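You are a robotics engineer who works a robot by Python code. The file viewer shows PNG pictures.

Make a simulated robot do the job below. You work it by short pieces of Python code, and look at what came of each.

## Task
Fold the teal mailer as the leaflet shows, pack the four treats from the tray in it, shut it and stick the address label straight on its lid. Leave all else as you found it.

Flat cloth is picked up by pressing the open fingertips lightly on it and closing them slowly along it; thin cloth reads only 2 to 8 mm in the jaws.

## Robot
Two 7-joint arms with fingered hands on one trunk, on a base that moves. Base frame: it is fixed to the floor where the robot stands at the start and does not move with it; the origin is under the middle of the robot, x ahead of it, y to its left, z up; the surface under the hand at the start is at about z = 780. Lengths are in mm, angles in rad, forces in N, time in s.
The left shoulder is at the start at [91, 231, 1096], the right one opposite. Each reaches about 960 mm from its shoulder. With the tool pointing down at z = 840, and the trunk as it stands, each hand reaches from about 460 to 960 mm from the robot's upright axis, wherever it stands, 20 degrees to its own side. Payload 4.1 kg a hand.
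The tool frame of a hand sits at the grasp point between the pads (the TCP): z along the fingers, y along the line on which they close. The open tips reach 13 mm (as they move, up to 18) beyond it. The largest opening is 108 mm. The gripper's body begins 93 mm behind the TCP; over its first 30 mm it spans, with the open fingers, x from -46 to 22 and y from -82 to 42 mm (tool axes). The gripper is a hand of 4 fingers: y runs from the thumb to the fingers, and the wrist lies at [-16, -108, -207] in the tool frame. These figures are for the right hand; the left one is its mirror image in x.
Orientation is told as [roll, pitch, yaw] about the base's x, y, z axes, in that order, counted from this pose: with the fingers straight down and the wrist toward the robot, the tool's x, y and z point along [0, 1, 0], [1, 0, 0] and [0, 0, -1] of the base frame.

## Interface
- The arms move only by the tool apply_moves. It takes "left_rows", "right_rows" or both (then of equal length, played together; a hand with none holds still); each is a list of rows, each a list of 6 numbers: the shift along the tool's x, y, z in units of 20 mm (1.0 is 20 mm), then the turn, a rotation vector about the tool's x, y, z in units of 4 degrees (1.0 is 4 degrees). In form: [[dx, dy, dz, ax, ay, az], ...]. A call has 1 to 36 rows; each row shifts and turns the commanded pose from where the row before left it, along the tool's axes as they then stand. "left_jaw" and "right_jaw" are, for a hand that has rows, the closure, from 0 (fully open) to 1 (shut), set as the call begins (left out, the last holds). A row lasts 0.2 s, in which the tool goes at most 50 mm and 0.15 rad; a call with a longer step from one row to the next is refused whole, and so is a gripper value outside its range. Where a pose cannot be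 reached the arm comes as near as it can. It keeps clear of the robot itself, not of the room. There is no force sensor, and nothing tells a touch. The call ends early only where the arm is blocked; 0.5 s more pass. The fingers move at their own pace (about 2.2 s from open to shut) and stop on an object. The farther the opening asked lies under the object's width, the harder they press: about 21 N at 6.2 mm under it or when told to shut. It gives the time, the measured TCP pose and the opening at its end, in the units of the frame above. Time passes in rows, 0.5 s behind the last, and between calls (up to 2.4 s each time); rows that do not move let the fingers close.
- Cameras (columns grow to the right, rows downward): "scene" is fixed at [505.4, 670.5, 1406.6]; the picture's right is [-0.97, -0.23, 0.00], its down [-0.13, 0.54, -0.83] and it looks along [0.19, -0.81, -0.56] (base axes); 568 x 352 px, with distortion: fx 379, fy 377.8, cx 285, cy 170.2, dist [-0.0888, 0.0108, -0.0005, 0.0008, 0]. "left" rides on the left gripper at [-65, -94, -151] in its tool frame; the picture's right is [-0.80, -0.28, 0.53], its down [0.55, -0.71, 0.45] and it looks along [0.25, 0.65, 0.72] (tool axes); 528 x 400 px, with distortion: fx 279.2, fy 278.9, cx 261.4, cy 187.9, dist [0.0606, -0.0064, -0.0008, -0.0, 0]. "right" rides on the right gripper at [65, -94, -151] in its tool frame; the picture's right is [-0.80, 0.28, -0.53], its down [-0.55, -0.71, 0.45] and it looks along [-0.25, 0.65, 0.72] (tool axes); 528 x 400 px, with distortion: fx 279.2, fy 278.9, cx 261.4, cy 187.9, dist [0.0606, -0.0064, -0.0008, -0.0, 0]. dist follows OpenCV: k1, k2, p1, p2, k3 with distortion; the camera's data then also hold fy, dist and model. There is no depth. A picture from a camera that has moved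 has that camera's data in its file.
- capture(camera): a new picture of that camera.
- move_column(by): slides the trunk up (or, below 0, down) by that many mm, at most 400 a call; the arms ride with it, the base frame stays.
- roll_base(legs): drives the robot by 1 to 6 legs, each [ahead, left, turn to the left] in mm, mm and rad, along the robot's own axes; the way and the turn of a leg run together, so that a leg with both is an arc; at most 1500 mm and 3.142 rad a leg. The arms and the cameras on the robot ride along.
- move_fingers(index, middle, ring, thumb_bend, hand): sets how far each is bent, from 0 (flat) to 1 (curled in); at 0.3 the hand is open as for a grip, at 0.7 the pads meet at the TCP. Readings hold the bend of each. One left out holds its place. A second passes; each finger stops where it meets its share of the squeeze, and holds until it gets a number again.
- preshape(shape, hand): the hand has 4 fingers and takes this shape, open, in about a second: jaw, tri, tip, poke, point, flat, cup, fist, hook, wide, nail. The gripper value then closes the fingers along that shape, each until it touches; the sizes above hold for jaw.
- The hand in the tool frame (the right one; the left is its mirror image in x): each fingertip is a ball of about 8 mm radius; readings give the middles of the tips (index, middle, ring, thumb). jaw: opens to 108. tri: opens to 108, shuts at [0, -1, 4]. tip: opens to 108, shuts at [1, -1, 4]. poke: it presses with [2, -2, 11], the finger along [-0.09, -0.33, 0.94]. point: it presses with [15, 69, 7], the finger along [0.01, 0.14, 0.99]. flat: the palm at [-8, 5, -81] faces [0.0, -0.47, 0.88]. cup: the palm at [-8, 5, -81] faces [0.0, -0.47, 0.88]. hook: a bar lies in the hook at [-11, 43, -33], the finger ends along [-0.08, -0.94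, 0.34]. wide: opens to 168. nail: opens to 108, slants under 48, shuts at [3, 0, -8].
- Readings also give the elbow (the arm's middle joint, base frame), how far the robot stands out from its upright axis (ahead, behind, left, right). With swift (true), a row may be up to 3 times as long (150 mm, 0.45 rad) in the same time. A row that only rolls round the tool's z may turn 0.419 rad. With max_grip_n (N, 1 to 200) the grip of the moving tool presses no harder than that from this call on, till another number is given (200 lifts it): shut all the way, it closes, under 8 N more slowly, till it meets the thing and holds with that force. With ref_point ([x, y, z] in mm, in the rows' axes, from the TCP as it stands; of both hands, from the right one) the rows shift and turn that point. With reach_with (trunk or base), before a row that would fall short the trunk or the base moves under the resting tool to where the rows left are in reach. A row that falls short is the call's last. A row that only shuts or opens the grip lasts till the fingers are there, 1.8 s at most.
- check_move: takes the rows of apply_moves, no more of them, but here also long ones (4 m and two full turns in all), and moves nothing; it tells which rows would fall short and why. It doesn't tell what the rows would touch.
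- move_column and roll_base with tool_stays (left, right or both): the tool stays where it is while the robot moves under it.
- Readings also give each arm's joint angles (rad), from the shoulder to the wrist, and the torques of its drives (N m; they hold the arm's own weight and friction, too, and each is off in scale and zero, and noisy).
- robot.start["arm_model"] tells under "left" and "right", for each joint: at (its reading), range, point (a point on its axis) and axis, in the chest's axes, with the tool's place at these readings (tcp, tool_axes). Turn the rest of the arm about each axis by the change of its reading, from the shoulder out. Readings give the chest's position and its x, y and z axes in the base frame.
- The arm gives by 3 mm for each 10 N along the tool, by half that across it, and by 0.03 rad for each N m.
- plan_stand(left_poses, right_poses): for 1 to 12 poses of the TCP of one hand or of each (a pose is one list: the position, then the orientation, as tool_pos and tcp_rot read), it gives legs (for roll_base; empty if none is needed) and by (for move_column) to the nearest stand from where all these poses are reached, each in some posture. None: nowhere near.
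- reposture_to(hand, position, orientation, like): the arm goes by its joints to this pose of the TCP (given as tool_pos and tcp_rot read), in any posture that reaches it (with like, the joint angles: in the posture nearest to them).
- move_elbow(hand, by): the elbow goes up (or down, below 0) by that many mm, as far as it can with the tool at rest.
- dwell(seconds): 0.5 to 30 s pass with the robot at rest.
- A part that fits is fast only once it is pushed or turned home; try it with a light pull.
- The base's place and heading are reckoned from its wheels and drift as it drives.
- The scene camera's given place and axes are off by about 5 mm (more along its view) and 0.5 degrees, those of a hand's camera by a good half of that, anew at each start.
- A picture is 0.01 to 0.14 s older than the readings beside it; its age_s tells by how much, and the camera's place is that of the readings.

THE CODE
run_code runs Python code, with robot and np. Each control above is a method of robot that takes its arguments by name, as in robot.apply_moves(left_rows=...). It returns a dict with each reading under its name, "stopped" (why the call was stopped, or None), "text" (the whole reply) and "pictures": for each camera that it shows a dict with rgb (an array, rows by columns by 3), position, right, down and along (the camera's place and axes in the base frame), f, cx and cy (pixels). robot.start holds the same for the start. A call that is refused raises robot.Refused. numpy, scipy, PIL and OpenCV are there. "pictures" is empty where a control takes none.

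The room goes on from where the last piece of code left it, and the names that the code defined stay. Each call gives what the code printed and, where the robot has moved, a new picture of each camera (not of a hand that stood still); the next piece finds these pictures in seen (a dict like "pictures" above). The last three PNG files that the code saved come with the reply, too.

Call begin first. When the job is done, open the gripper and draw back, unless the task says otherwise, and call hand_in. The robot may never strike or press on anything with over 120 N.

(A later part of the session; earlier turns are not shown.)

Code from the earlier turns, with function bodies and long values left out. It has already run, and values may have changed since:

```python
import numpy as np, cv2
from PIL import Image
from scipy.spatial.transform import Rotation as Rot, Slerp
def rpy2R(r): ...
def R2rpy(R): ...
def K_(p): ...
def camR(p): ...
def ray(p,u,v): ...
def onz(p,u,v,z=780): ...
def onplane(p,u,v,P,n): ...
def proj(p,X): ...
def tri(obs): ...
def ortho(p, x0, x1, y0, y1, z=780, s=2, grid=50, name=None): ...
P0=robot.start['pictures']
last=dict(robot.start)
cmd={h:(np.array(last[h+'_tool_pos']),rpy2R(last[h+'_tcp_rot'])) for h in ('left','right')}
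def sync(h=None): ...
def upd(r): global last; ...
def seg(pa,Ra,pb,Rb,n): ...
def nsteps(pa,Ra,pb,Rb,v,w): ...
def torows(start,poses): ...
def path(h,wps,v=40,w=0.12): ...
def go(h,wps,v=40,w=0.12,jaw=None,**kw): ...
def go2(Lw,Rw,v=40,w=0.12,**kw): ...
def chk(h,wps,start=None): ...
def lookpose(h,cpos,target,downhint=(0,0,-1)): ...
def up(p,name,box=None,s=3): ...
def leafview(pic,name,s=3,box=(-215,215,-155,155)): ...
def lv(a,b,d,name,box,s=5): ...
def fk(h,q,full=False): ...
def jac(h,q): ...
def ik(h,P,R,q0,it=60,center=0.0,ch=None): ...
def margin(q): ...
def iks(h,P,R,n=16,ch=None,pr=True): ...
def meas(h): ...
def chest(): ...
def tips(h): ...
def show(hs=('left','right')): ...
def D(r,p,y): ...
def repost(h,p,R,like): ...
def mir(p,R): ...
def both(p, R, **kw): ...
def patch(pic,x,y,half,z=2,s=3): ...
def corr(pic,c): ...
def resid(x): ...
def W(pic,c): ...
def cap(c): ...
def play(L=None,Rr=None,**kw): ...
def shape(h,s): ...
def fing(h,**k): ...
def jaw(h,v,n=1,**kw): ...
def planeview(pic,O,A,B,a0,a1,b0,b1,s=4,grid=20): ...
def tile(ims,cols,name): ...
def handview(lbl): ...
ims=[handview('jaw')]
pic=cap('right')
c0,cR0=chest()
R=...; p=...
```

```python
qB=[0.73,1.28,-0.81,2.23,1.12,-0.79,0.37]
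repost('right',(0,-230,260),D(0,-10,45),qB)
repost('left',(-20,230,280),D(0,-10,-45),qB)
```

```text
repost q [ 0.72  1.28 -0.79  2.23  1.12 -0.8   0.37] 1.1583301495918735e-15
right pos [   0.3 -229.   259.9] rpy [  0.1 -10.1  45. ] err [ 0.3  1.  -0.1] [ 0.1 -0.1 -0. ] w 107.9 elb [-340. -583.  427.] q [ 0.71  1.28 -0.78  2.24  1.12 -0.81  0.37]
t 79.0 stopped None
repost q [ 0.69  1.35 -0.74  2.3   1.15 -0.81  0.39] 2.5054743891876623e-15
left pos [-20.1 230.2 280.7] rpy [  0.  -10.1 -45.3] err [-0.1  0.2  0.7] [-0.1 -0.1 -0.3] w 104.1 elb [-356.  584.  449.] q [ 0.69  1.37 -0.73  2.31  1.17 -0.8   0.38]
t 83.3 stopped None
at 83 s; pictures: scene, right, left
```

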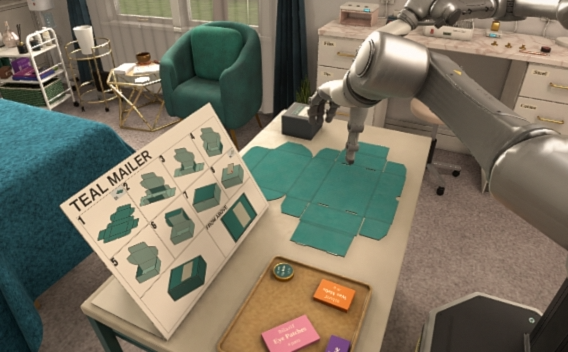

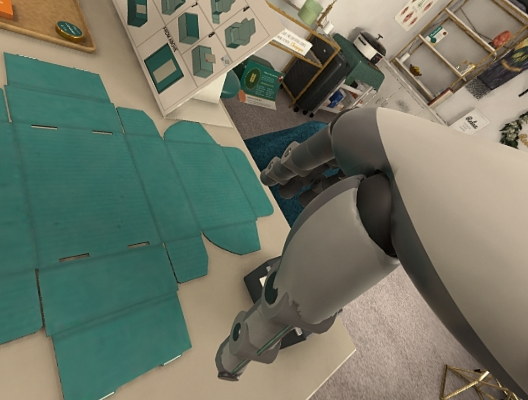

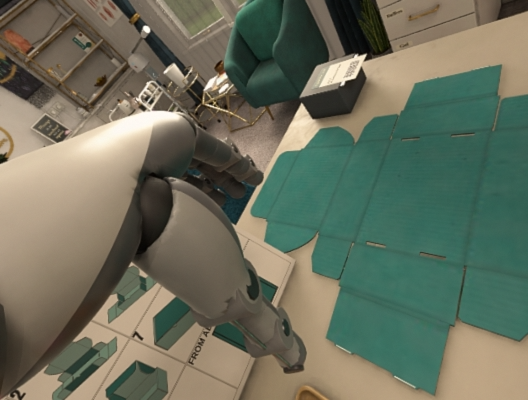

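```python
def tq(h): return np.array(last[h+'_joint torques'])
def force(h,t0):
    p,T,pts,axs=fk(h,last[h+'_joint angles'],True);cp,cR=chest()
    J=np.cross(axs,p-pts)/1000@cR.T
    return -np.linalg.lstsq(J,tq(h)-t0,rcond=None)[0]
def probe(h,d,n,pr=True):
    t0=None
    for i in range(n):
        p,R=cmd[h];go(h,[(p+np.array(d),R)])
        if t0 is None: t0=tq(h)
        print(cmd[h][0].round(1),'err',(meas(h)[0]-cmd[h][0]).round(1),'tipz',tips(h)[:,2].round(1),'F',force(h,t0).round(1),np.round(last[h+'_fingertips'],0)[[0,3]].tolist())
go('left',[((20,90,120),D(0,0,-50)),((20,90,32),None)],jaw=0.5);show(['left'])
probe('left',(0,0,-2),10)
```

```text
left pos [19.7 89.8 32.1] rpy [ -0.1   0.2 -50. ] err [-0.3 -0.2  0.1] [0.1 0.2 0. ] w 53.7 elb [-265.  442.  272.] q [ 0.69  0.74 -1.08  1.82  0.75 -0.87  0.33]
t 85.6 stopped None
[20. 90. 30.] err [-0.3 -0.4  0. ] tipz [25.9 25.5 30.  27.2] F [-0. -0. -0.] [[-9.0, 35.0, 4.0], [3.0, -35.0, 3.0]]
[20. 90. 28.] err [ 0.2 -0.8  0. ] tipz [23.9 23.5 28.  25.2] F [ 0.3 -0.3  0.8] [[-9.0, 35.0, 4.0], [3.0, -35.0, 3.0]]
[20. 90. 26.] err [ 0.   1.2 -0.1] tipz [21.8 21.4 25.9 23.1] F [ 0.2 -0.5  1. ] [[-9.0, 35.0, 4.0], [3.0, -35.0, 3.0]]
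[20. 90. 24.] err [-0.3  0.4 -1.1] tipz [18.8 18.4 22.9 20.1] F [ 0.9  0.1 -0.8] [[-9.0, 35.0, 4.0], [3.0, -35.0, 3.0]]
[20. 90. 22.] err [ 0.1 -0.7 -0.5] tipz [17.4 17.1 21.5 18.7] F [0.4 0.3 0.6] [[-9.0, 35.0, 4.0], [3.0, -35.0, 3.0]]
[20. 90. 20.] err [-0.5  1.  -1.9] tipz [14.  13.7 18.1 15.3] F [-1.9  0.9  1.7] [[-9.0, 35.0, 4.0], [3.0, -35.0, 3.0]]
[20. 90. 18.] err [ 0.7 -0.6 -0.3] tipz [13.6 13.3 17.7 14.9] F [-0.8  0.3  2.3] [[-9.0, 35.0, 4.0], [3.0, -35.0, 3.0]]
[20. 90. 16.] err [ 0.8 -0.9 -0.4] tipz [11.5 11.2 15.7 12.8] F [ 1.8 -1.2 -1. ] [[-9.0, 35.0, 4.0], [3.0, -35.0, 3.0]]
[20. 90. 14.] err [ 0.9 -0.9  1.3] tipz [11.3 11.4 15.5 12.4] F [-1.4  2.3  6.5] [[-9.0, 35.0, 4.0], [3.0, -35.0, 3.0]]
[20. 90. 12.] err [ 1.  -1.2  3.1] tipz [10.8 10.5 15.3 12.2] F [-1.9  3.1 10.5] [[-9.0, 34.0, 4.0], [3.0, -35.0, 3.0]]
at 91 s; pictures: scene, left
```

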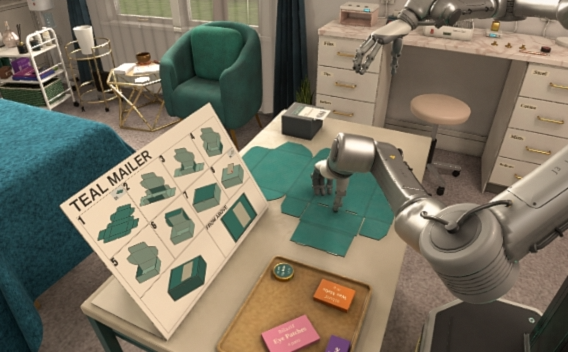

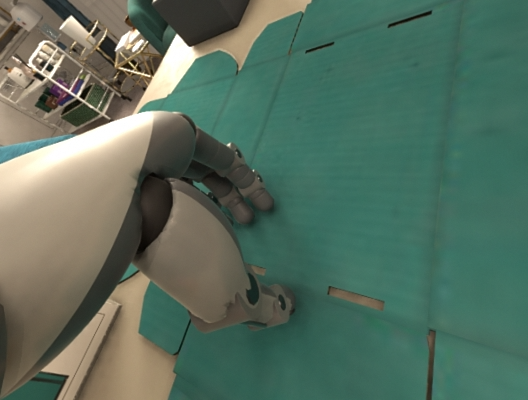

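```python
shape('right','nail');jaw('right',0.6);upd(robot.dwell(seconds=1));print(last['right_fingertips'])
def at(P,R,off): return (np.array(P,float)-R@np.array(off,float),R)
NT=np.array(last['right_fingertips'][3])
Rn=D(0,-10,0)
go('right',[((-100,-130,150),D(0,-10,15)),at((-162,-60,60),Rn,NT),at((-162,-60,24),Rn,NT)]);show()
probe('right',(0,0,-2),8)
up(cap('right'),'a.png',(132,100,396,300),s=4)
```

```text
[[0.5, 28.6, -8.7], [-9.2, -3.9, -51.3], [-27.3, -6.8, -58.4], [-0.9, -29.0, -9.0]]
left pos [21.  89.1 15.9] rpy [ -0.   -0.2 -49.9] err [ 1.  -0.9  3.9] [-0.1 -0.1  0.1] w 54.5 elb [-265.  437.  264.] q [ 0.68  0.71 -1.09  1.78  0.73 -0.84  0.31]
right pos [-130.4  -59.7   19.1] rpy [  0.1 -10.    0.1] err [ 1.5 -0.6 -1.1] [0.1 0.  0.1] w 43.5 elb [-401. -383.  145.] q [ 0.28  0.46 -1.22  2.07 -0.38 -1.5   1.34]
t 99.2 stopped None
[-131.9  -59.1   18.2] err [0.7 0.4 0. ] tipz [31.7 68.  74.5 22. ] F [-0. -0. -0.] [[0.0, 29.0, -9.0], [-1.0, -29.0, -9.0]]
[-131.9  -59.1   16.2] err [0.6 0.1 0.5] tipz [30.2 66.6 73.1 20.6] F [ 0.1  0.2 -0.3] [[0.0, 29.0, -9.0], [-1.0, -29.0, -9.0]]
[-131.9  -59.1   14.2] err [ 0.2  0.1 -0.5] tipz [27.2 63.6 70.1 17.6] F [-2.1 -2.1  1. ] [[0.0, 29.0, -9.0], [-1.0, -29.0, -9.0]]
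[-131.9  -59.1   12.2] err [ 0.1  0.1 -0.9] tipz [24.8 61.2 67.6 15.2] F [-1.7 -0.9  0.9] [[0.0, 29.0, -9.0], [-1.0, -29.0, -9.0]]
[-131.9  -59.1   10.2] err [ 0.7 -0.5 -1.9] tipz [21.8 58.2 64.6 12.1] F [-0.3 -0.9  0.5] [[0.0, 29.0, -9.0], [-1.0, -29.0, -9.0]]
[-131.9  -59.1    8.2] err [-0.4 -0.8 -0.8] tipz [20.9 57.2 63.7 11.2] F [-0.4 -0.3  0.3] [[0.0, 29.0, -9.0], [-1.0, -29.0, -9.0]]
[-131.9  -59.1    6.2] err [ 1.1 -0.  -0.3] tipz [19.4 55.7 62.2  9.7] F [ 0.1 -0.7  0. ] [[0.0, 29.0, -9.0], [-1.0, -29.0, -9.0]]
[-131.9  -59.1    4.2] err [ 1.7 -0.9  0.1] tipz [17.8 54.1 60.6  8.1] F [-0.5 -1.   1.8] [[0.0, 29.0, -9.0], [-1.0, -29.0, -9.0]]
at 104 s; pictures: scene, right, a.png
```

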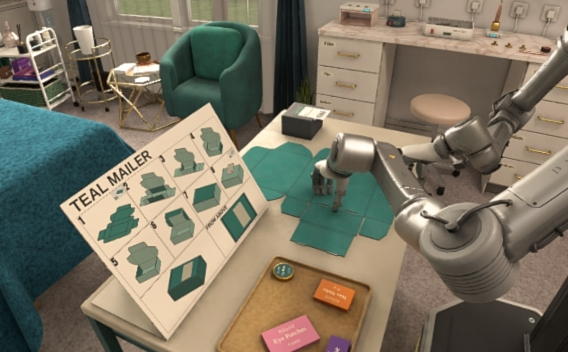

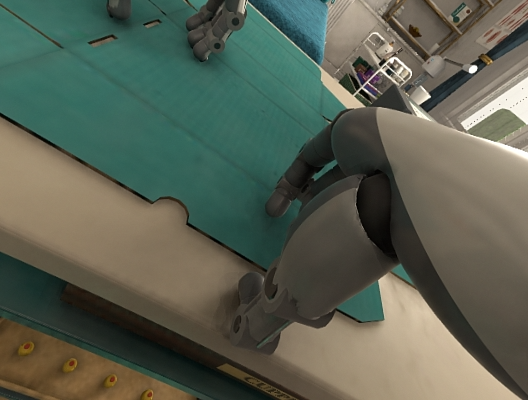

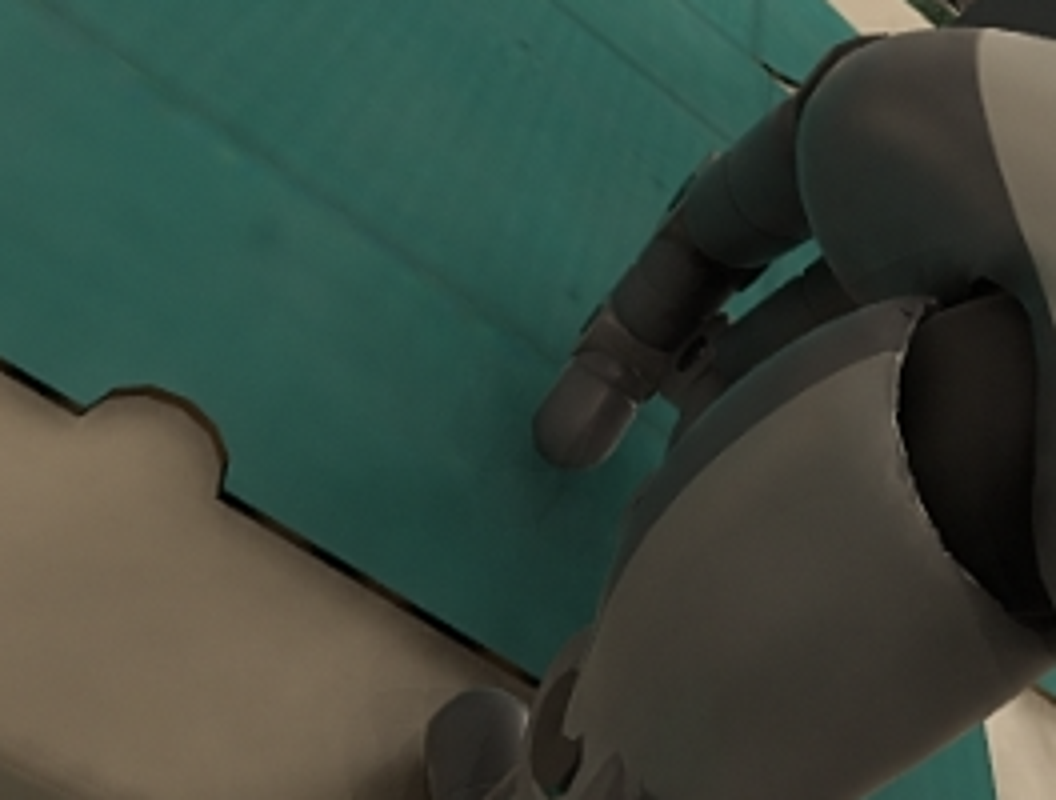

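```python
T0=tq('right')
def probe(h,d,n,t0=None):
    for i in range(n):
        p,R=cmd[h];go(h,[(p+np.array(d),R)])
        if t0 is None: t0=tq(h)
        print(cmd[h][0].round(1),'err',(meas(h)[0]-cmd[h][0]).round(1),'idx',tips(h)[0].round(1),'th',tips(h)[3].round(1),'F',force(h,t0).round(1))
probe('right',(0,0,-1),3,T0)
probe('right',(2,0,0),9,T0)
up(cap('right'),'a.png',(132,180,396,380),s=4)
```

```text
[-131.9  -59.1    3.2] err [ 1.7 -1.   0.6] idx [-103.5  -59.6   17.2] th [-161.3  -61.6    8.7] F [-1.4 -0.6  1.6]
[-131.9  -59.1    2.2] err [ 1.9 -0.9  1.6] idx [-103.3  -59.4   17.2] th [-161.7  -60.8    7.8] F [-1.9 -1.1  4.7]
[-131.9  -59.1    1.2] err [ 1.8 -0.8  3.2] idx [-103.3  -59.3   17.7] th [-161.7  -60.7    8.5] F [-2.7 -1.6  7.3]
[-129.9  -59.1    1.2] err [-0.1  0.4  3.7] idx [-103.2  -58.1   18.2] th [-162.4  -60.6    8.6] F [-5.4 -1.9  9.2]
[-127.9  -59.1    1.2] err [1.4 0.9 3.5] idx [-99.7 -57.7  18. ] th [-158.3  -58.8    8.1] F [-4.3 -0.5  7.5]
[-125.9  -59.1    1.2] err [-1.1  1.2  4.4] idx [-100.2  -57.4   18.9] th [-157.9  -59.8    9. ] F [-5.2 -0.6  7.9]
[-123.9  -59.1    1.2] err [0.5 0.3 3.4] idx [-96.6 -58.2  17.9] th [-154.3  -60.7    8. ] F [-6.5 -0.8  9.7]
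[-121.9  -59.1    1.2] err [0.1 0.2 3.4] idx [-95.  -58.3  17.9] th [-151.2  -59.9    8.9] F [-4.7  0.9  6.8]
[-119.9  -59.1    1.2] err [0.4 0.7 3.9] idx [-92.7 -57.8  18.5] th [-148.9  -59.4    9.3] F [-3.8  1.5  5.8]
[-117.9  -59.1    1.2] err [0.4 1.7 2.7] idx [-90.7 -56.9  17.3] th [-149.8  -58.8    8.2] F [-3.1  0.7  4.7]
[-115.9  -59.1    1.2] err [ 0.6 -0.1  4.2] idx [-88.6 -58.7  18.7] th [-147.5  -61.2    9. ] F [-6.9 -1.   7.5]
[-113.9  -59.1    1.2] err [-1.4  0.9  4.6] idx [-88.5 -57.7  19.1] th [-148.1  -60.3    8.4] F [-8.3 -0.3  7.7]
at 112 s; pictures: scene, right, a.png
```

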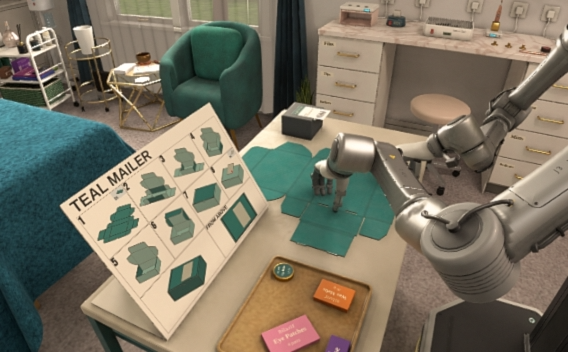

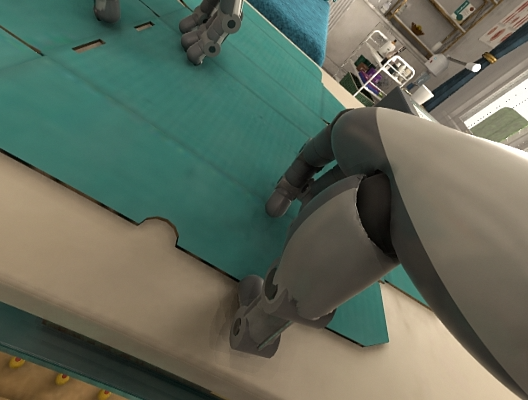

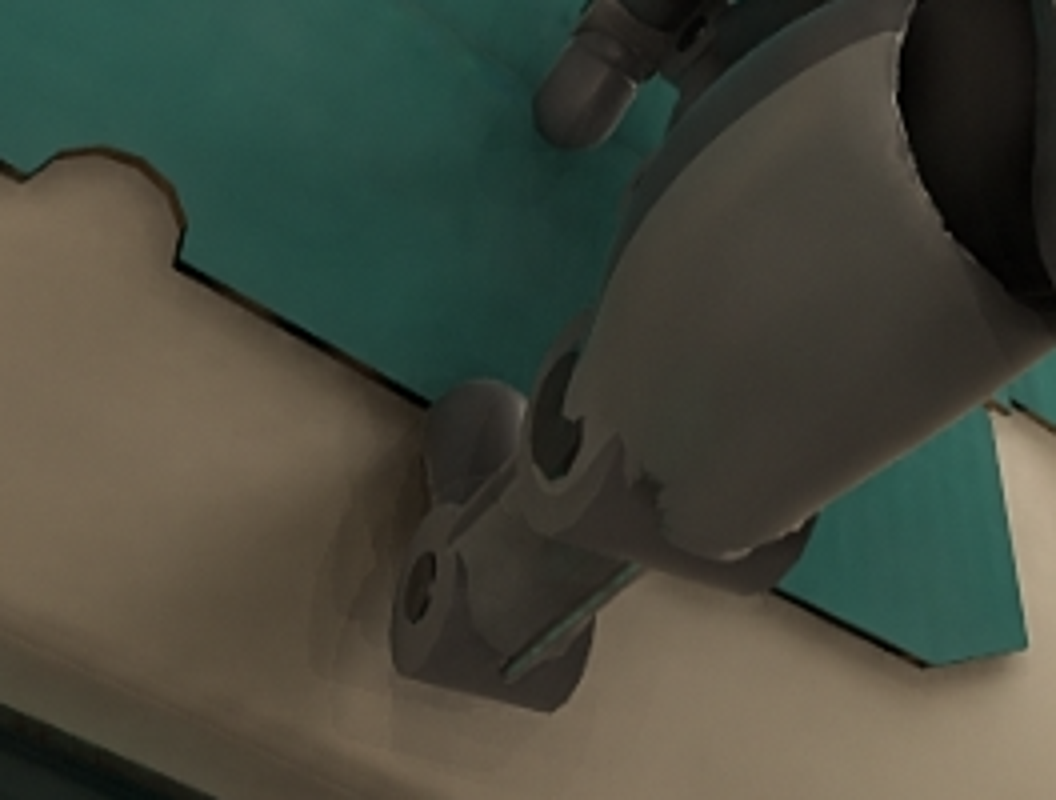

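```python
probe('right',(0.3,0,2),8,T0)
up(cap('right'),'a.png',(132,180,396,380),s=4)
```

```text
[-113.6  -59.1    3.2] err [-0.   0.9  3.3] idx [-86.8 -57.7  19.8] th [-145.7  -59.8    9.7] F [-5.3  0.6  3.8]
[-113.3  -59.1    5.2] err [-0.8  0.6  0.8] idx [-87.3 -57.9  19.4] th [-145.6  -59.5    9.8] F [-6.7 -2.1 -1.2]
[-113.   -59.1    7.2] err [-0.5  0.5 -0.3] idx [-86.8 -58.   20.3] th [-145.1  -59.6   10.7] F [-4.6 -1.4 -3.1]
[-112.7  -59.1    9.2] err [-0.9  0.4 -1.1] idx [-86.9 -58.2  21.5] th [-145.2  -59.7   11.9] F [-5.6 -1.9 -1.7]
[-112.4  -59.1   11.2] err [ 1.1  0.2 -0.7] idx [-84.6 -58.4  23.9] th [-139.5  -59.8   15.9] F [-0.6  0.5 -2.4]
[-112.1  -59.1   13.2] err [-0.6 -0.6  1. ] idx [-86.  -59.1  27.7] th [-143.1  -60.8   18.1] F [-1.9  0.1 -2. ]
[-111.8  -59.1   15.2] err [ 1.  -0.4  0.4] idx [-84.1 -59.   29.1] th [-141.2  -60.7   19.5] F [-0.4  0.3 -2.5]
[-111.5  -59.1   17.2] err [1.4 1.  1.3] idx [-83.4 -57.5  32. ] th [-140.5  -59.2   22.4] F [-2.7 -0.9 -1. ]
at 117 s; pictures: scene, right, a.png
```

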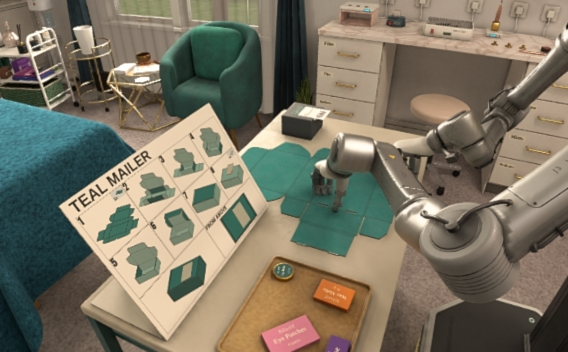

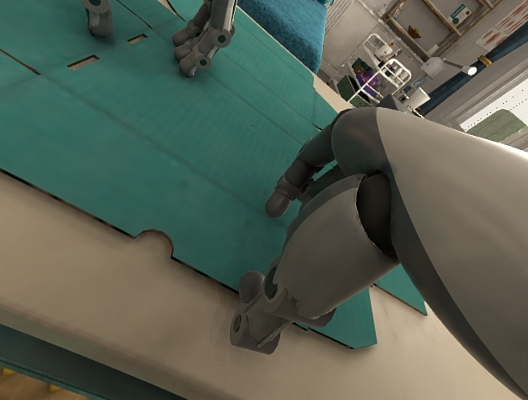

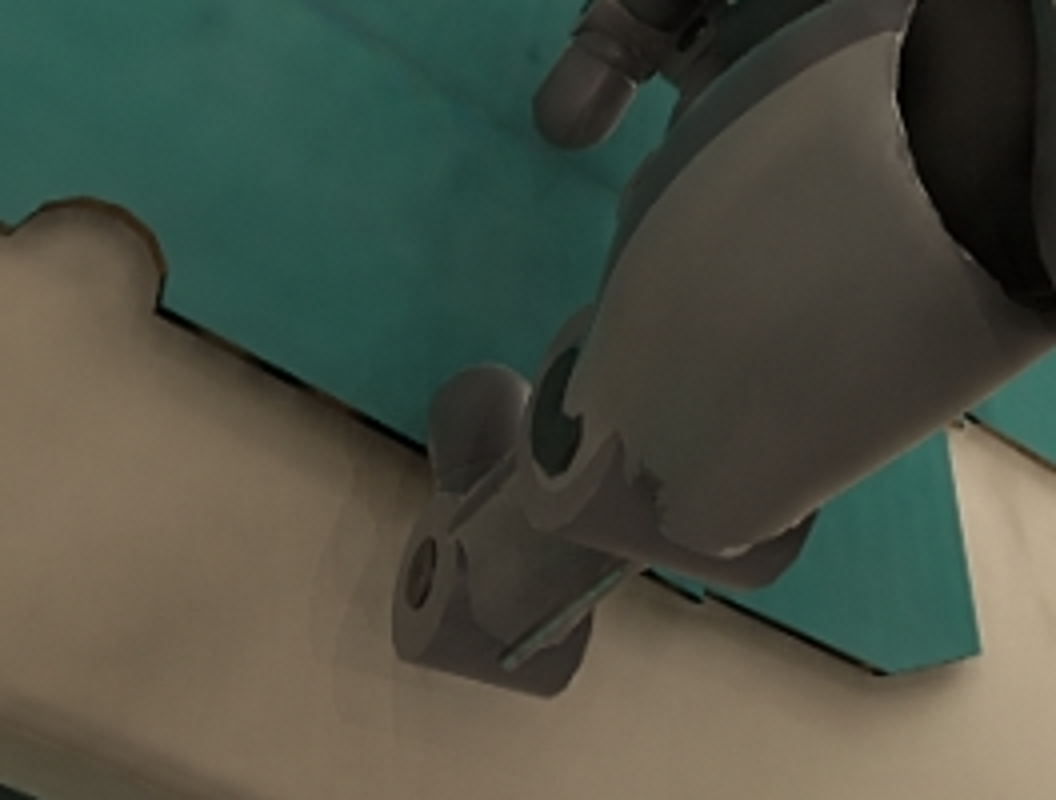

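```python
go('right',[at((-165,-60,40),Rn,NT)])
fing('right',index=1.0);upd(robot.dwell(seconds=1.5));print(last['right_fingertips'])
NT=np.array(last['right_fingertips'][3])
def touch(h,R,off,xy,z0,z1,fi,step=1.5):
    go(h,[at((*xy,z0),R,off)]);t0=tq(h);zs=[]
    for z in np.arange(z0-step,z1-0.01,-step):
        go(h,[at((*xy,z),R,off)]);F=force(h,t0);zs.append((z,round(tips(h)[fi][2],1),round(F[2],1)))
        if F[2]>7: break
    print([tuple(map(float,a)) for a in zs]);return t0
for pit in (0,12):
    R=D(0,pit,0);touch('right',R,NT,(-163,-60),17,3,3)
    go('right',[at((-163,-60,20),R,NT)])
```

```text
[[5.0, -14.6, -50.7], [-9.2, -3.9, -51.3], [-27.3, -6.8, -58.4], [-0.3, -29.4, -9.1]]
[(15.5, 15.5, 0.7), (14.0, 13.7, -0.2), (12.5, 13.2, -0.1), (11.0, 12.0, -0.6), (9.5, 10.8, -0.3), (8.0, 10.3, 2.1), (6.5, 9.7, 5.2), (5.0, 9.5, 3.9), (3.5, 8.3, 10.8)]
[(15.5, 16.6, -0.4), (14.0, 14.6, -1.5), (12.5, 12.4, -0.4), (11.0, 11.2, -0.3), (9.5, 10.7, -0.7), (8.0, 9.0, 2.5), (6.5, 10.2, 4.9), (5.0, 8.9, 8.8)]
at 131 s; pictures: scene, right
```

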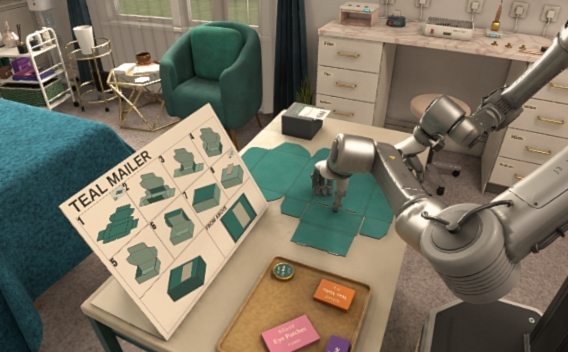

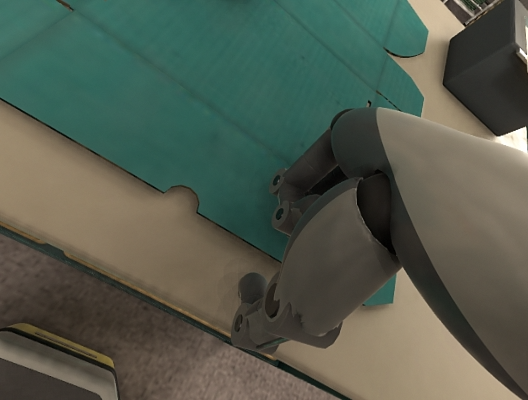

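```python
R=D(0,5,0)
go('right',[at((-158,-60,20),R,NT)]);T0=tq('right')
go('right',[at((-158,-60,6.5),R,NT)],v=5)
probe('right',(2,0,0),9,T0)
pic=cap('right');up(pic,'a.png',(132,180,396,380),s=4)
```

```text
[-127.5  -59.7   -5.1] err [-0.   1.   2.8] idx [-128.   -52.7   59.9] th [-157.1  -59.4   10.1] F [-2.6 -0.   5.8]
[-125.5  -59.7   -5.1] err [-0.1  0.6  3. ] idx [-126.2  -53.    60. ] th [-155.2  -59.8   10.2] F [-1.  -0.2  5.2]
[-123.5  -59.7   -5.1] err [1.4 1.5 3.1] idx [-122.7  -52.1   60.1] th [-151.7  -59.    10.3] F [-1.5  0.1  3.9]
[-121.5  -59.7   -5.1] err [1.7 0.2 2.2] idx [-120.4  -53.6   59.3] th [-149.4  -60.3    9.5] F [-0.6  2.5  1.5]
[-119.5  -59.7   -5.1] err [0.5 0.4 2.7] idx [-119.6  -53.3   59.8] th [-148.5  -60.1    9.9] F [-0.9  1.9  4.3]
[-117.5  -59.7   -5.1] err [0.3 1.5 1.5] idx [-117.8  -52.2   58.6] th [-146.8  -59.     8.8] F [-3.2 -0.7  6.1]
[-115.5  -59.7   -5.1] err [0.3 0.4 2.7] idx [-115.7  -53.3   59.8] th [-144.8  -60.1   10. ] F [-2.   1.5  6. ]
[-113.5  -59.7   -5.1] err [ 0.3 -0.1  1.8] idx [-113.7  -53.8   58.9] th [-142.8  -60.5    9.1] F [-2.7  0.1  4.2]
[-111.5  -59.7   -5.1] err [-1.6  0.8  3.1] idx [-113.7  -52.9   60.2] th [-142.7  -59.7   10.4] F [-4.2 -0.4  6.2]
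at 138 s; pictures: scene, right, a.png
```

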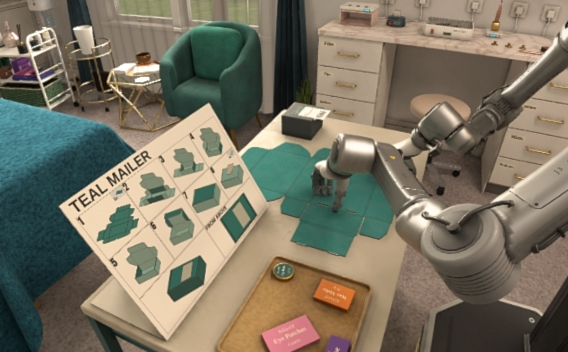

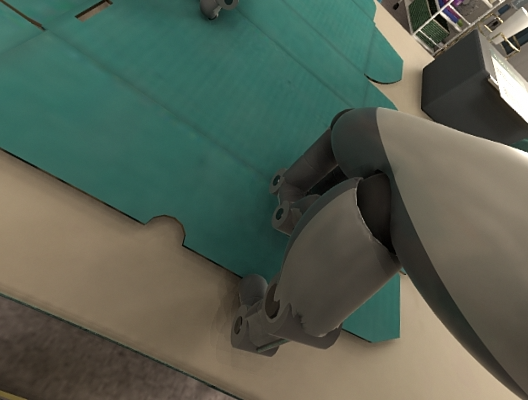

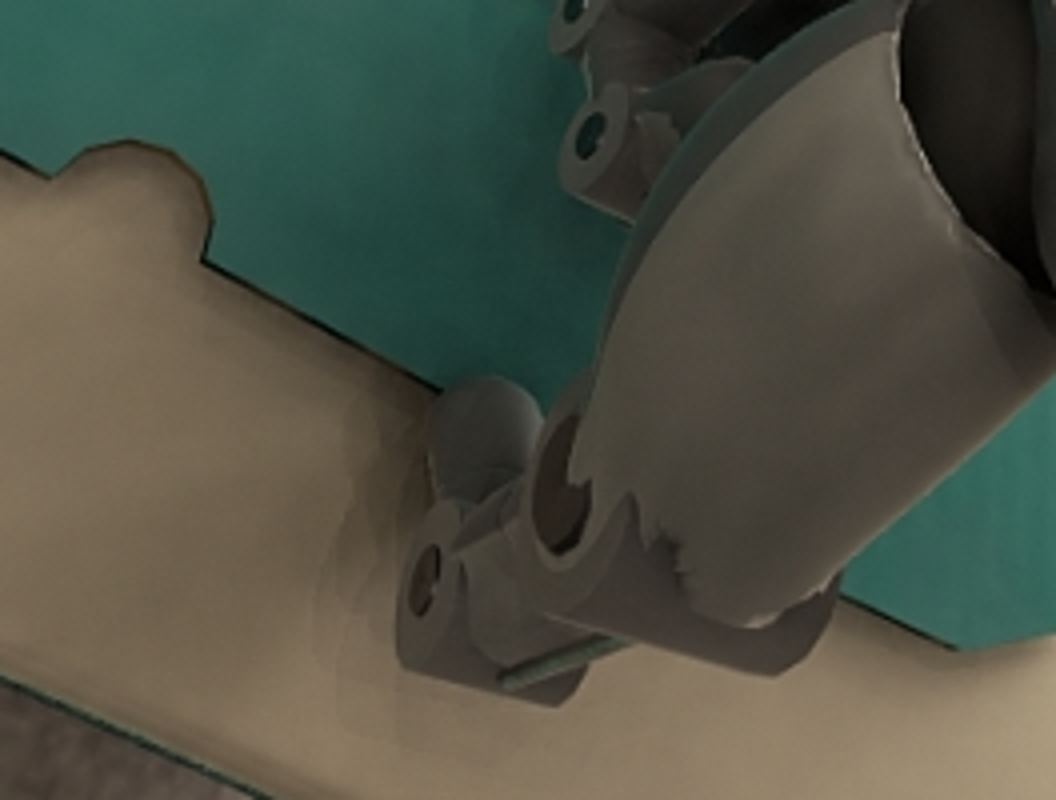

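```python
ortho(pic,-190,0,-200,120,z=3,s=4,grid=20,name='b.png')
probe('right',(1.5,0,0),2,T0)
probe('right',(0.3,0,2),7,T0)
pic=cap('right');up(pic,'a.png',(132,180,396,380),s=4)
```

```text
[-110.   -59.7   -5.1] err [-1.5  1.7  2.2] idx [-112.   -52.    59.3] th [-142.1  -59.4    9.2] F [-6.   0.5  7.1]
[-108.5  -59.7   -5.1] err [-2.5  1.9  2.3] idx [-111.5  -51.8   59.4] th [-141.7  -60.6    9.4] F [-7.2 -1.3  8.3]
[-108.2  -59.7   -3.1] err [-0.8  0.6  1.5] idx [-109.6  -53.1   60.6] th [-139.7  -61.9   10.6] F [-4.5  1.   1.9]
[-107.9  -59.7   -1.1] err [0.1 1.2 0. ] idx [-108.4  -52.4   61. ] th [-138.5  -61.2   11. ] F [-4.2  0.3  0.5]
[-107.6  -59.7    0.9] err [ 1.2  0.2 -1.5] idx [-107.2  -53.4   61.5] th [-137.1  -62.2   11.4] F [-2.   1.5 -2.7]
[-107.3  -59.7    2.9] err [-0.1  1.2 -1.1] idx [-108.3  -52.4   63.9] th [-138.3  -61.8   11.9] F [-3.2 -0.6 -1.3]
[-107.   -59.7    4.9] err [ 1.  -0.2  0. ] idx [-106.7  -53.7   67. ] th [-134.7  -61.    16.6] F [ 0.2  1.3 -0.8]
[-106.7  -59.7    6.9] err [-0.6 -0.4 -0.7] idx [-108.1  -54.    68.3] th [-136.1  -61.2   17.9] F [ 0.2  1.8 -2.1]
[-106.4  -59.7    8.9] err [ 0.5  0.3 -0.6] idx [-106.7  -53.3   70.4] th [-134.7  -60.6   20. ] F [-0.3  0.3 -1.2]
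at 143 s; pictures: scene, right, b.png, a.png
```

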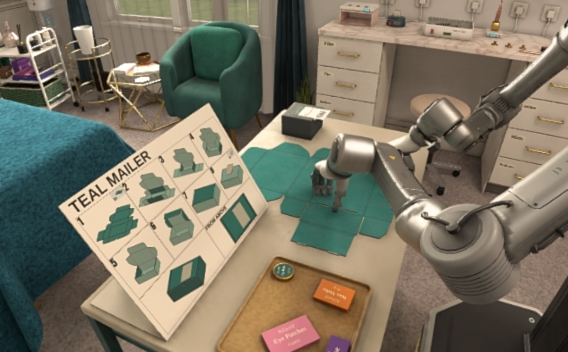

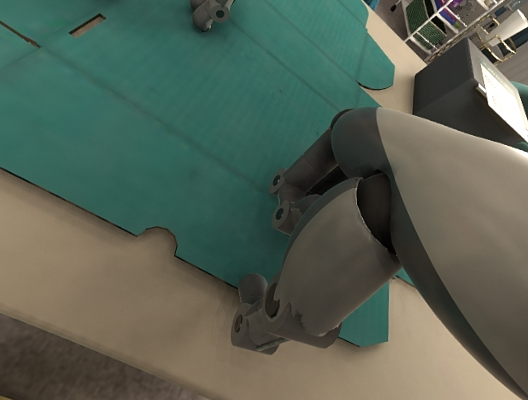

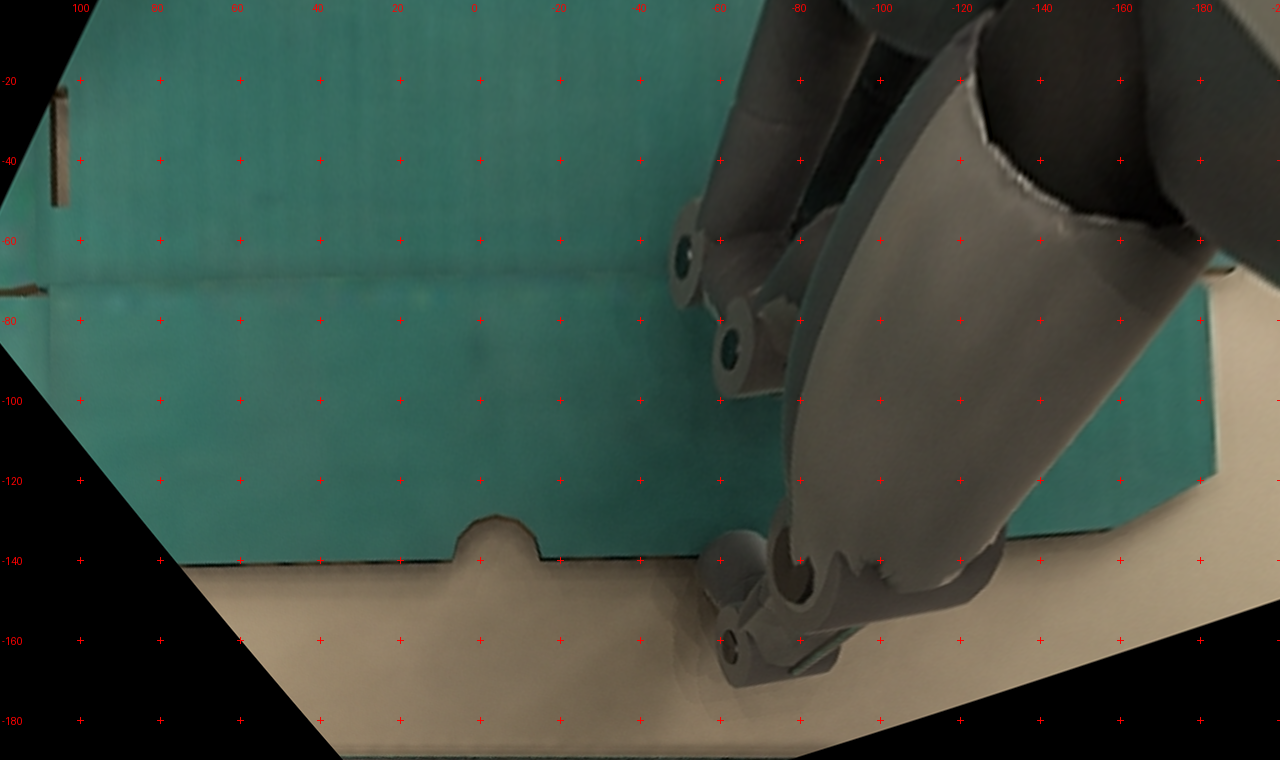

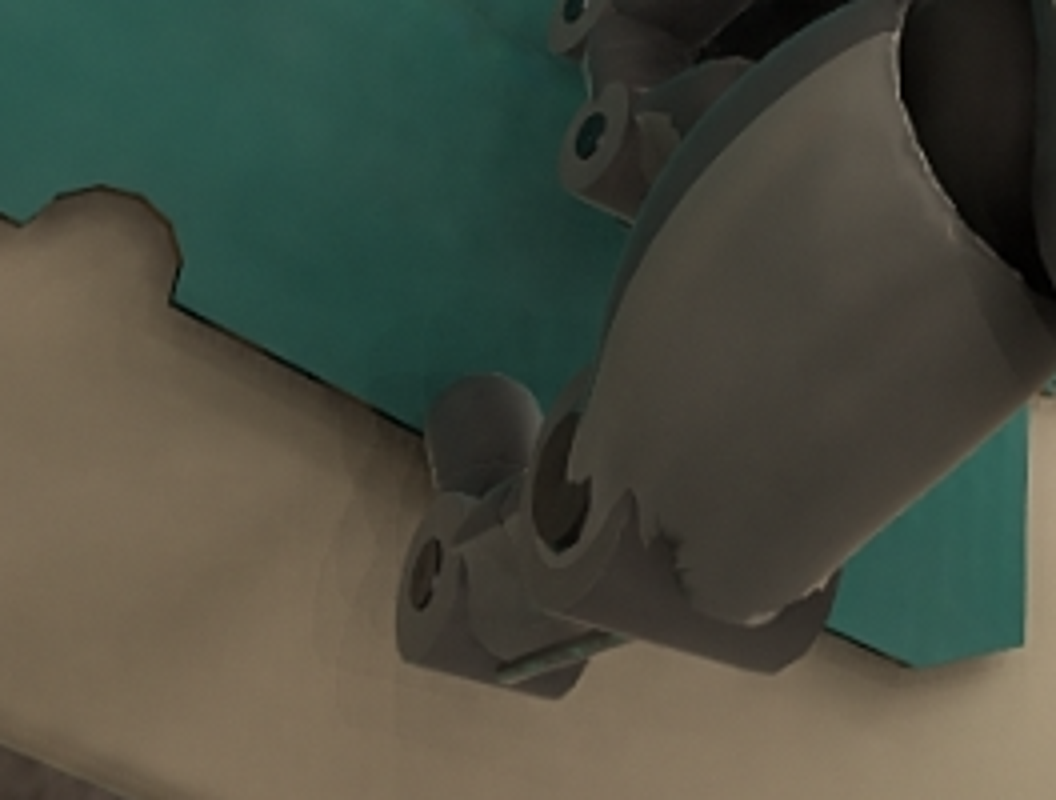

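```python
go('right',[at((-150,-70,120),R,NT)])
sc=cap('scene');sc0=W(P0['scene'],'scene')
a=cv2.resize(sc['rgb'][80:352,40:440],None,fx=3,fy=3,interpolation=cv2.INTER_CUBIC);b=cv2.resize(sc0['rgb'][80:352,40:440],None,fx=3,fy=3,interpolation=cv2.INTER_CUBIC)
m=a.copy();m[...,0]=cv2.cvtColor(a,cv2.COLOR_RGB2GRAY);m[...,1]=m[...,2]=cv2.cvtColor(b,cv2.COLOR_RGB2GRAY)
Image.fromarray(m).save('a.png')
pic=cap('right');ortho(pic,-200,380,-300,300,z=2,s=2,name='b.png')
```

```text
at 144 s; pictures: scene, right, a.png, b.png
```

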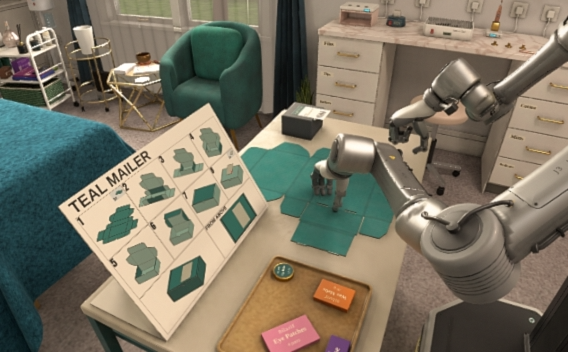

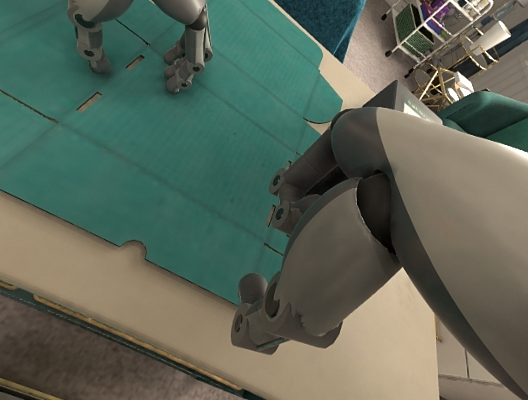

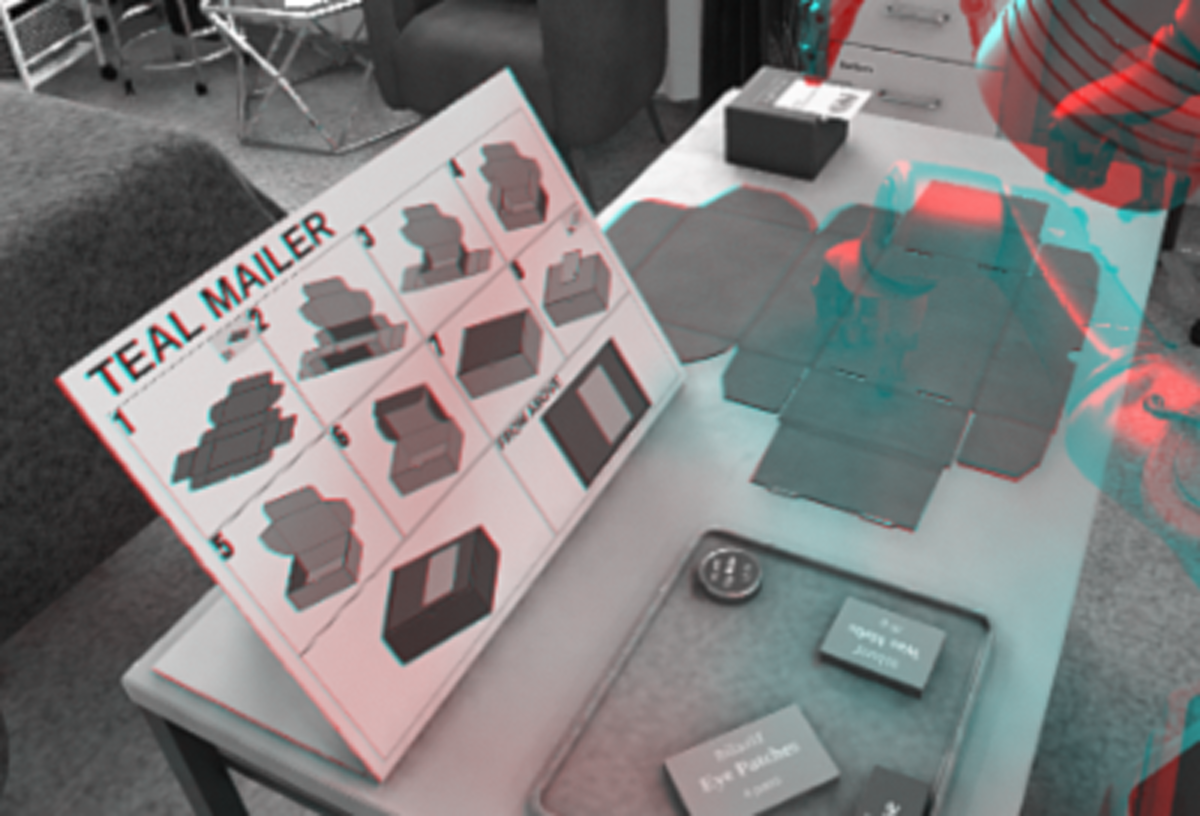

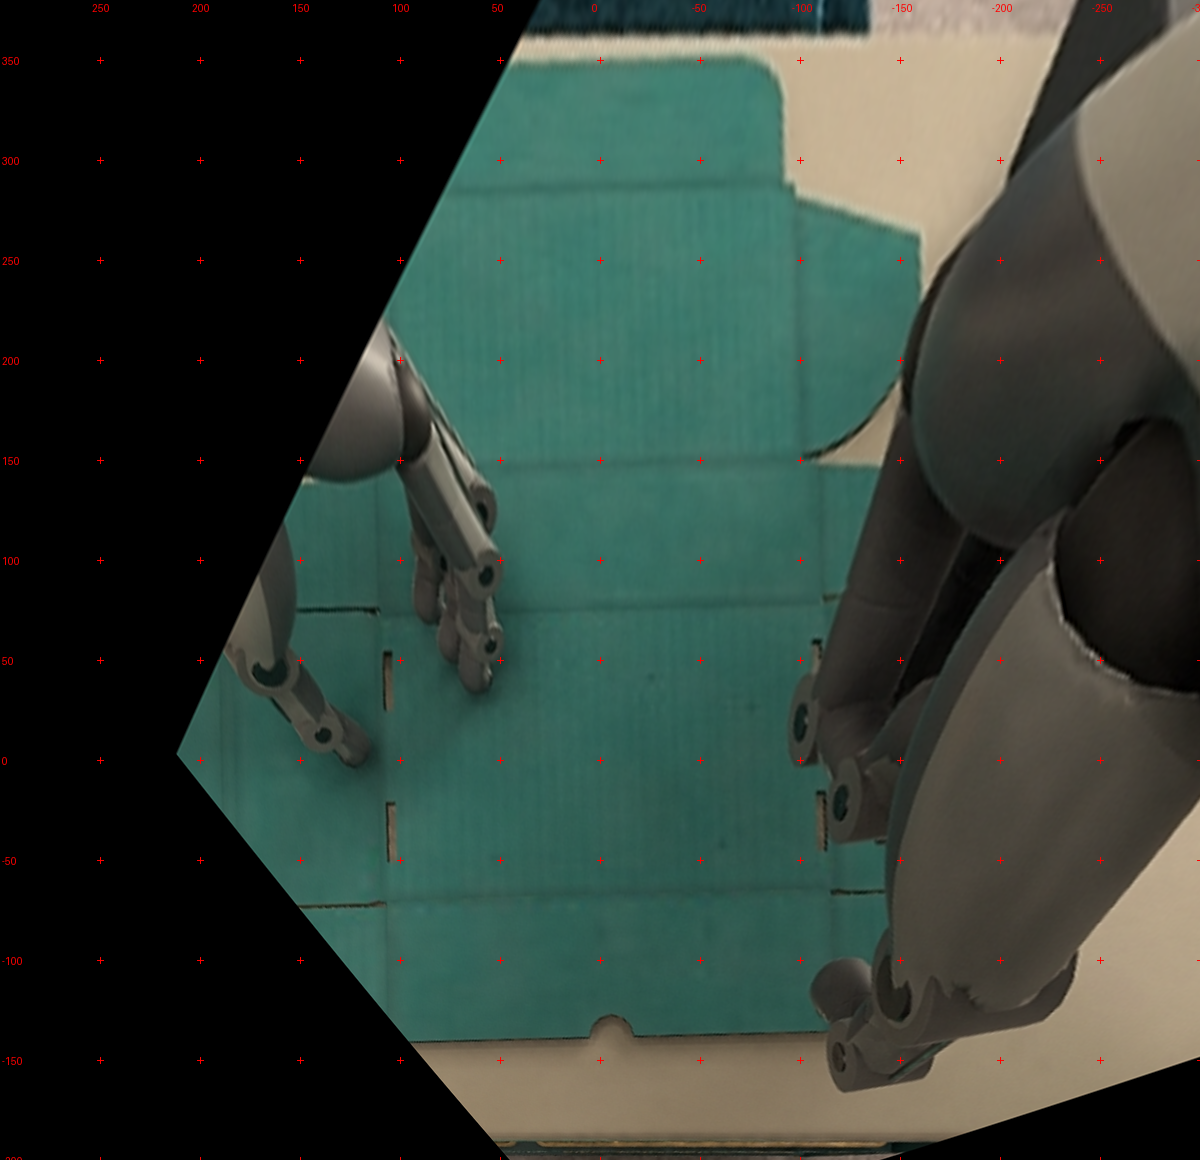

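```python
shape('right','jaw');upd(robot.dwell(seconds=1.5))
go('right',[((20,-90,100),D(0,0,50)),((20,-90,30),None)],jaw=0.5)
T0=tq('right');go('right',[((20,-90,13),None)],v=4);print(force('right',T0));show()
def rotz(p,R,c,deg,d=(0,0,0)):
    Q=Rot.from_euler('z',deg,degrees=True).as_matrix();c=np.array(c,float)
    return c+Q@(p-c)+np.array(d,float),Q@R
go('left',[(cmd['left'][0]+[0,0,1],None)])
A=rotz(*cmd['left'],(0,0,0),-1.7,(-50,0,0));B=rotz(*cmd['right'],(0,0,0),-1.7,(-50,0,0))
go2([A,(A[0]+[-60,0,0],None)],[B,(B[0]+[-60,0,0],None)],v=8);show()
```

```text
[-2.92233785 -2.62809405  8.96839262]
left pos [21.3 89.3 16.4] rpy [ -0.1  -0.5 -50. ] err [ 1.3 -0.7  4.4] [-0.4 -0.3  0. ] w 52.0 elb [-270.  436.  267.] q [ 0.67  0.71 -1.09  1.78  0.73 -0.83  0.31]
right pos [ 19.6 -89.2  16.3] rpy [-0.1 -0.2 50.1] err [-0.4  0.8  3.3] [ 0.1 -0.2  0.1] w 53.6 elb [-283. -422.  235.] q [ 0.61  0.62 -0.97  1.76  0.72 -0.93  0.21]
t 150.7 stopped None
left pos [-86.2  89.1  15.8] rpy [  0.1  -0.2 -51.5] err [ 1.2 -0.2  2.8] [-0.1 -0.2  0.2] w 54.6 elb [-329.  469.  242.] q [ 0.49  0.78 -1.09  2.07  0.51 -0.93  0.44]
right pos [-92.2 -90.5  15.7] rpy [-0.1  0.1 48.4] err [0.5 0.1 2.7] [-0.1 -0.   0.1] w 54.0 elb [-357. -458.  208.] q [ 0.4   0.69 -0.99  2.08  0.46 -1.04  0.39]
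t 154.8 stopped None
at 155 s; pictures: scene, right, left
```

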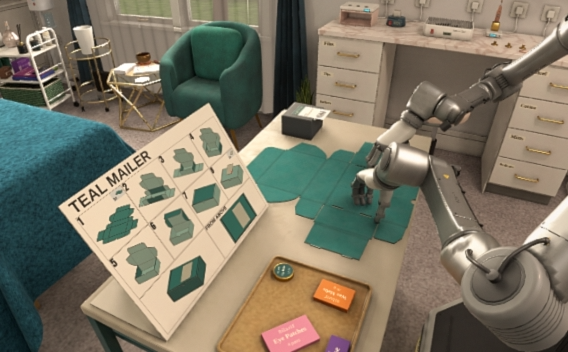

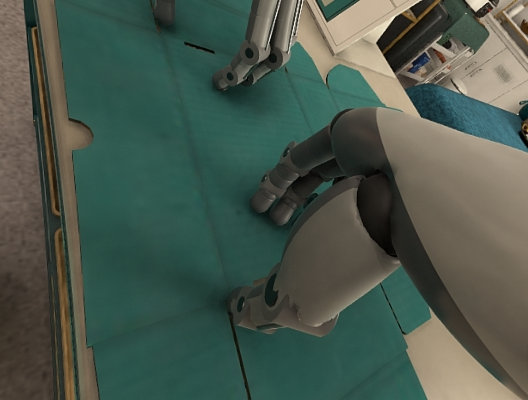

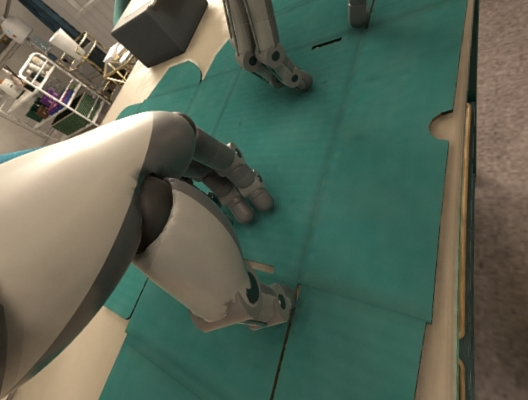

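```python
go2([(cmd['left'][0]+[0,0,30],None),((-20,170,170),D(0,0,-35))],[(cmd['right'][0]+[0,0,30],None),((-20,-170,170),D(0,0,35))],left_jaw=0,right_jaw=0)
upd(robot.roll_base(legs=[[-120,0,0]]));sync();show();print(chest())
pl=cap('left');pr=cap('right')
tile([ortho(p,-260,380,-330,330,z=2,s=1.2) for p in (pl,pr)],2,'a.png')
```

```text
left pos [-139.5  168.9  169.5] rpy [ -0.2  -0.1 -34.8] err [0. 0. 0.] [0. 0. 0.] w 105.0 elb [-420.  518.  333.] q [ 0.65  1.   -0.87  2.23  0.75 -1.14  0.67]
right pos [-142.  -170.6  169.5] rpy [ 0.1  0.2 34.9] err [0. 0. 0.] [0. 0. 0.] w 106.7 elb [-432. -508.  289.] q [ 0.58  0.88 -0.74  2.22  0.74 -1.27  0.57]
t 158.3 stopped None
(array([-705.77151884,   -3.09890266,  485.3       ]), array([[ 9.99960170e-01,  6.80500791e-03,  4.06066601e-03],
       [-6.80500791e-03,  9.99960170e-01,  3.14883898e-05],
       [-4.10000000e-03, -1.00000000e-04,  1.00000000e+00]]))
at 158 s; pictures: scene, right, left, a.png
```

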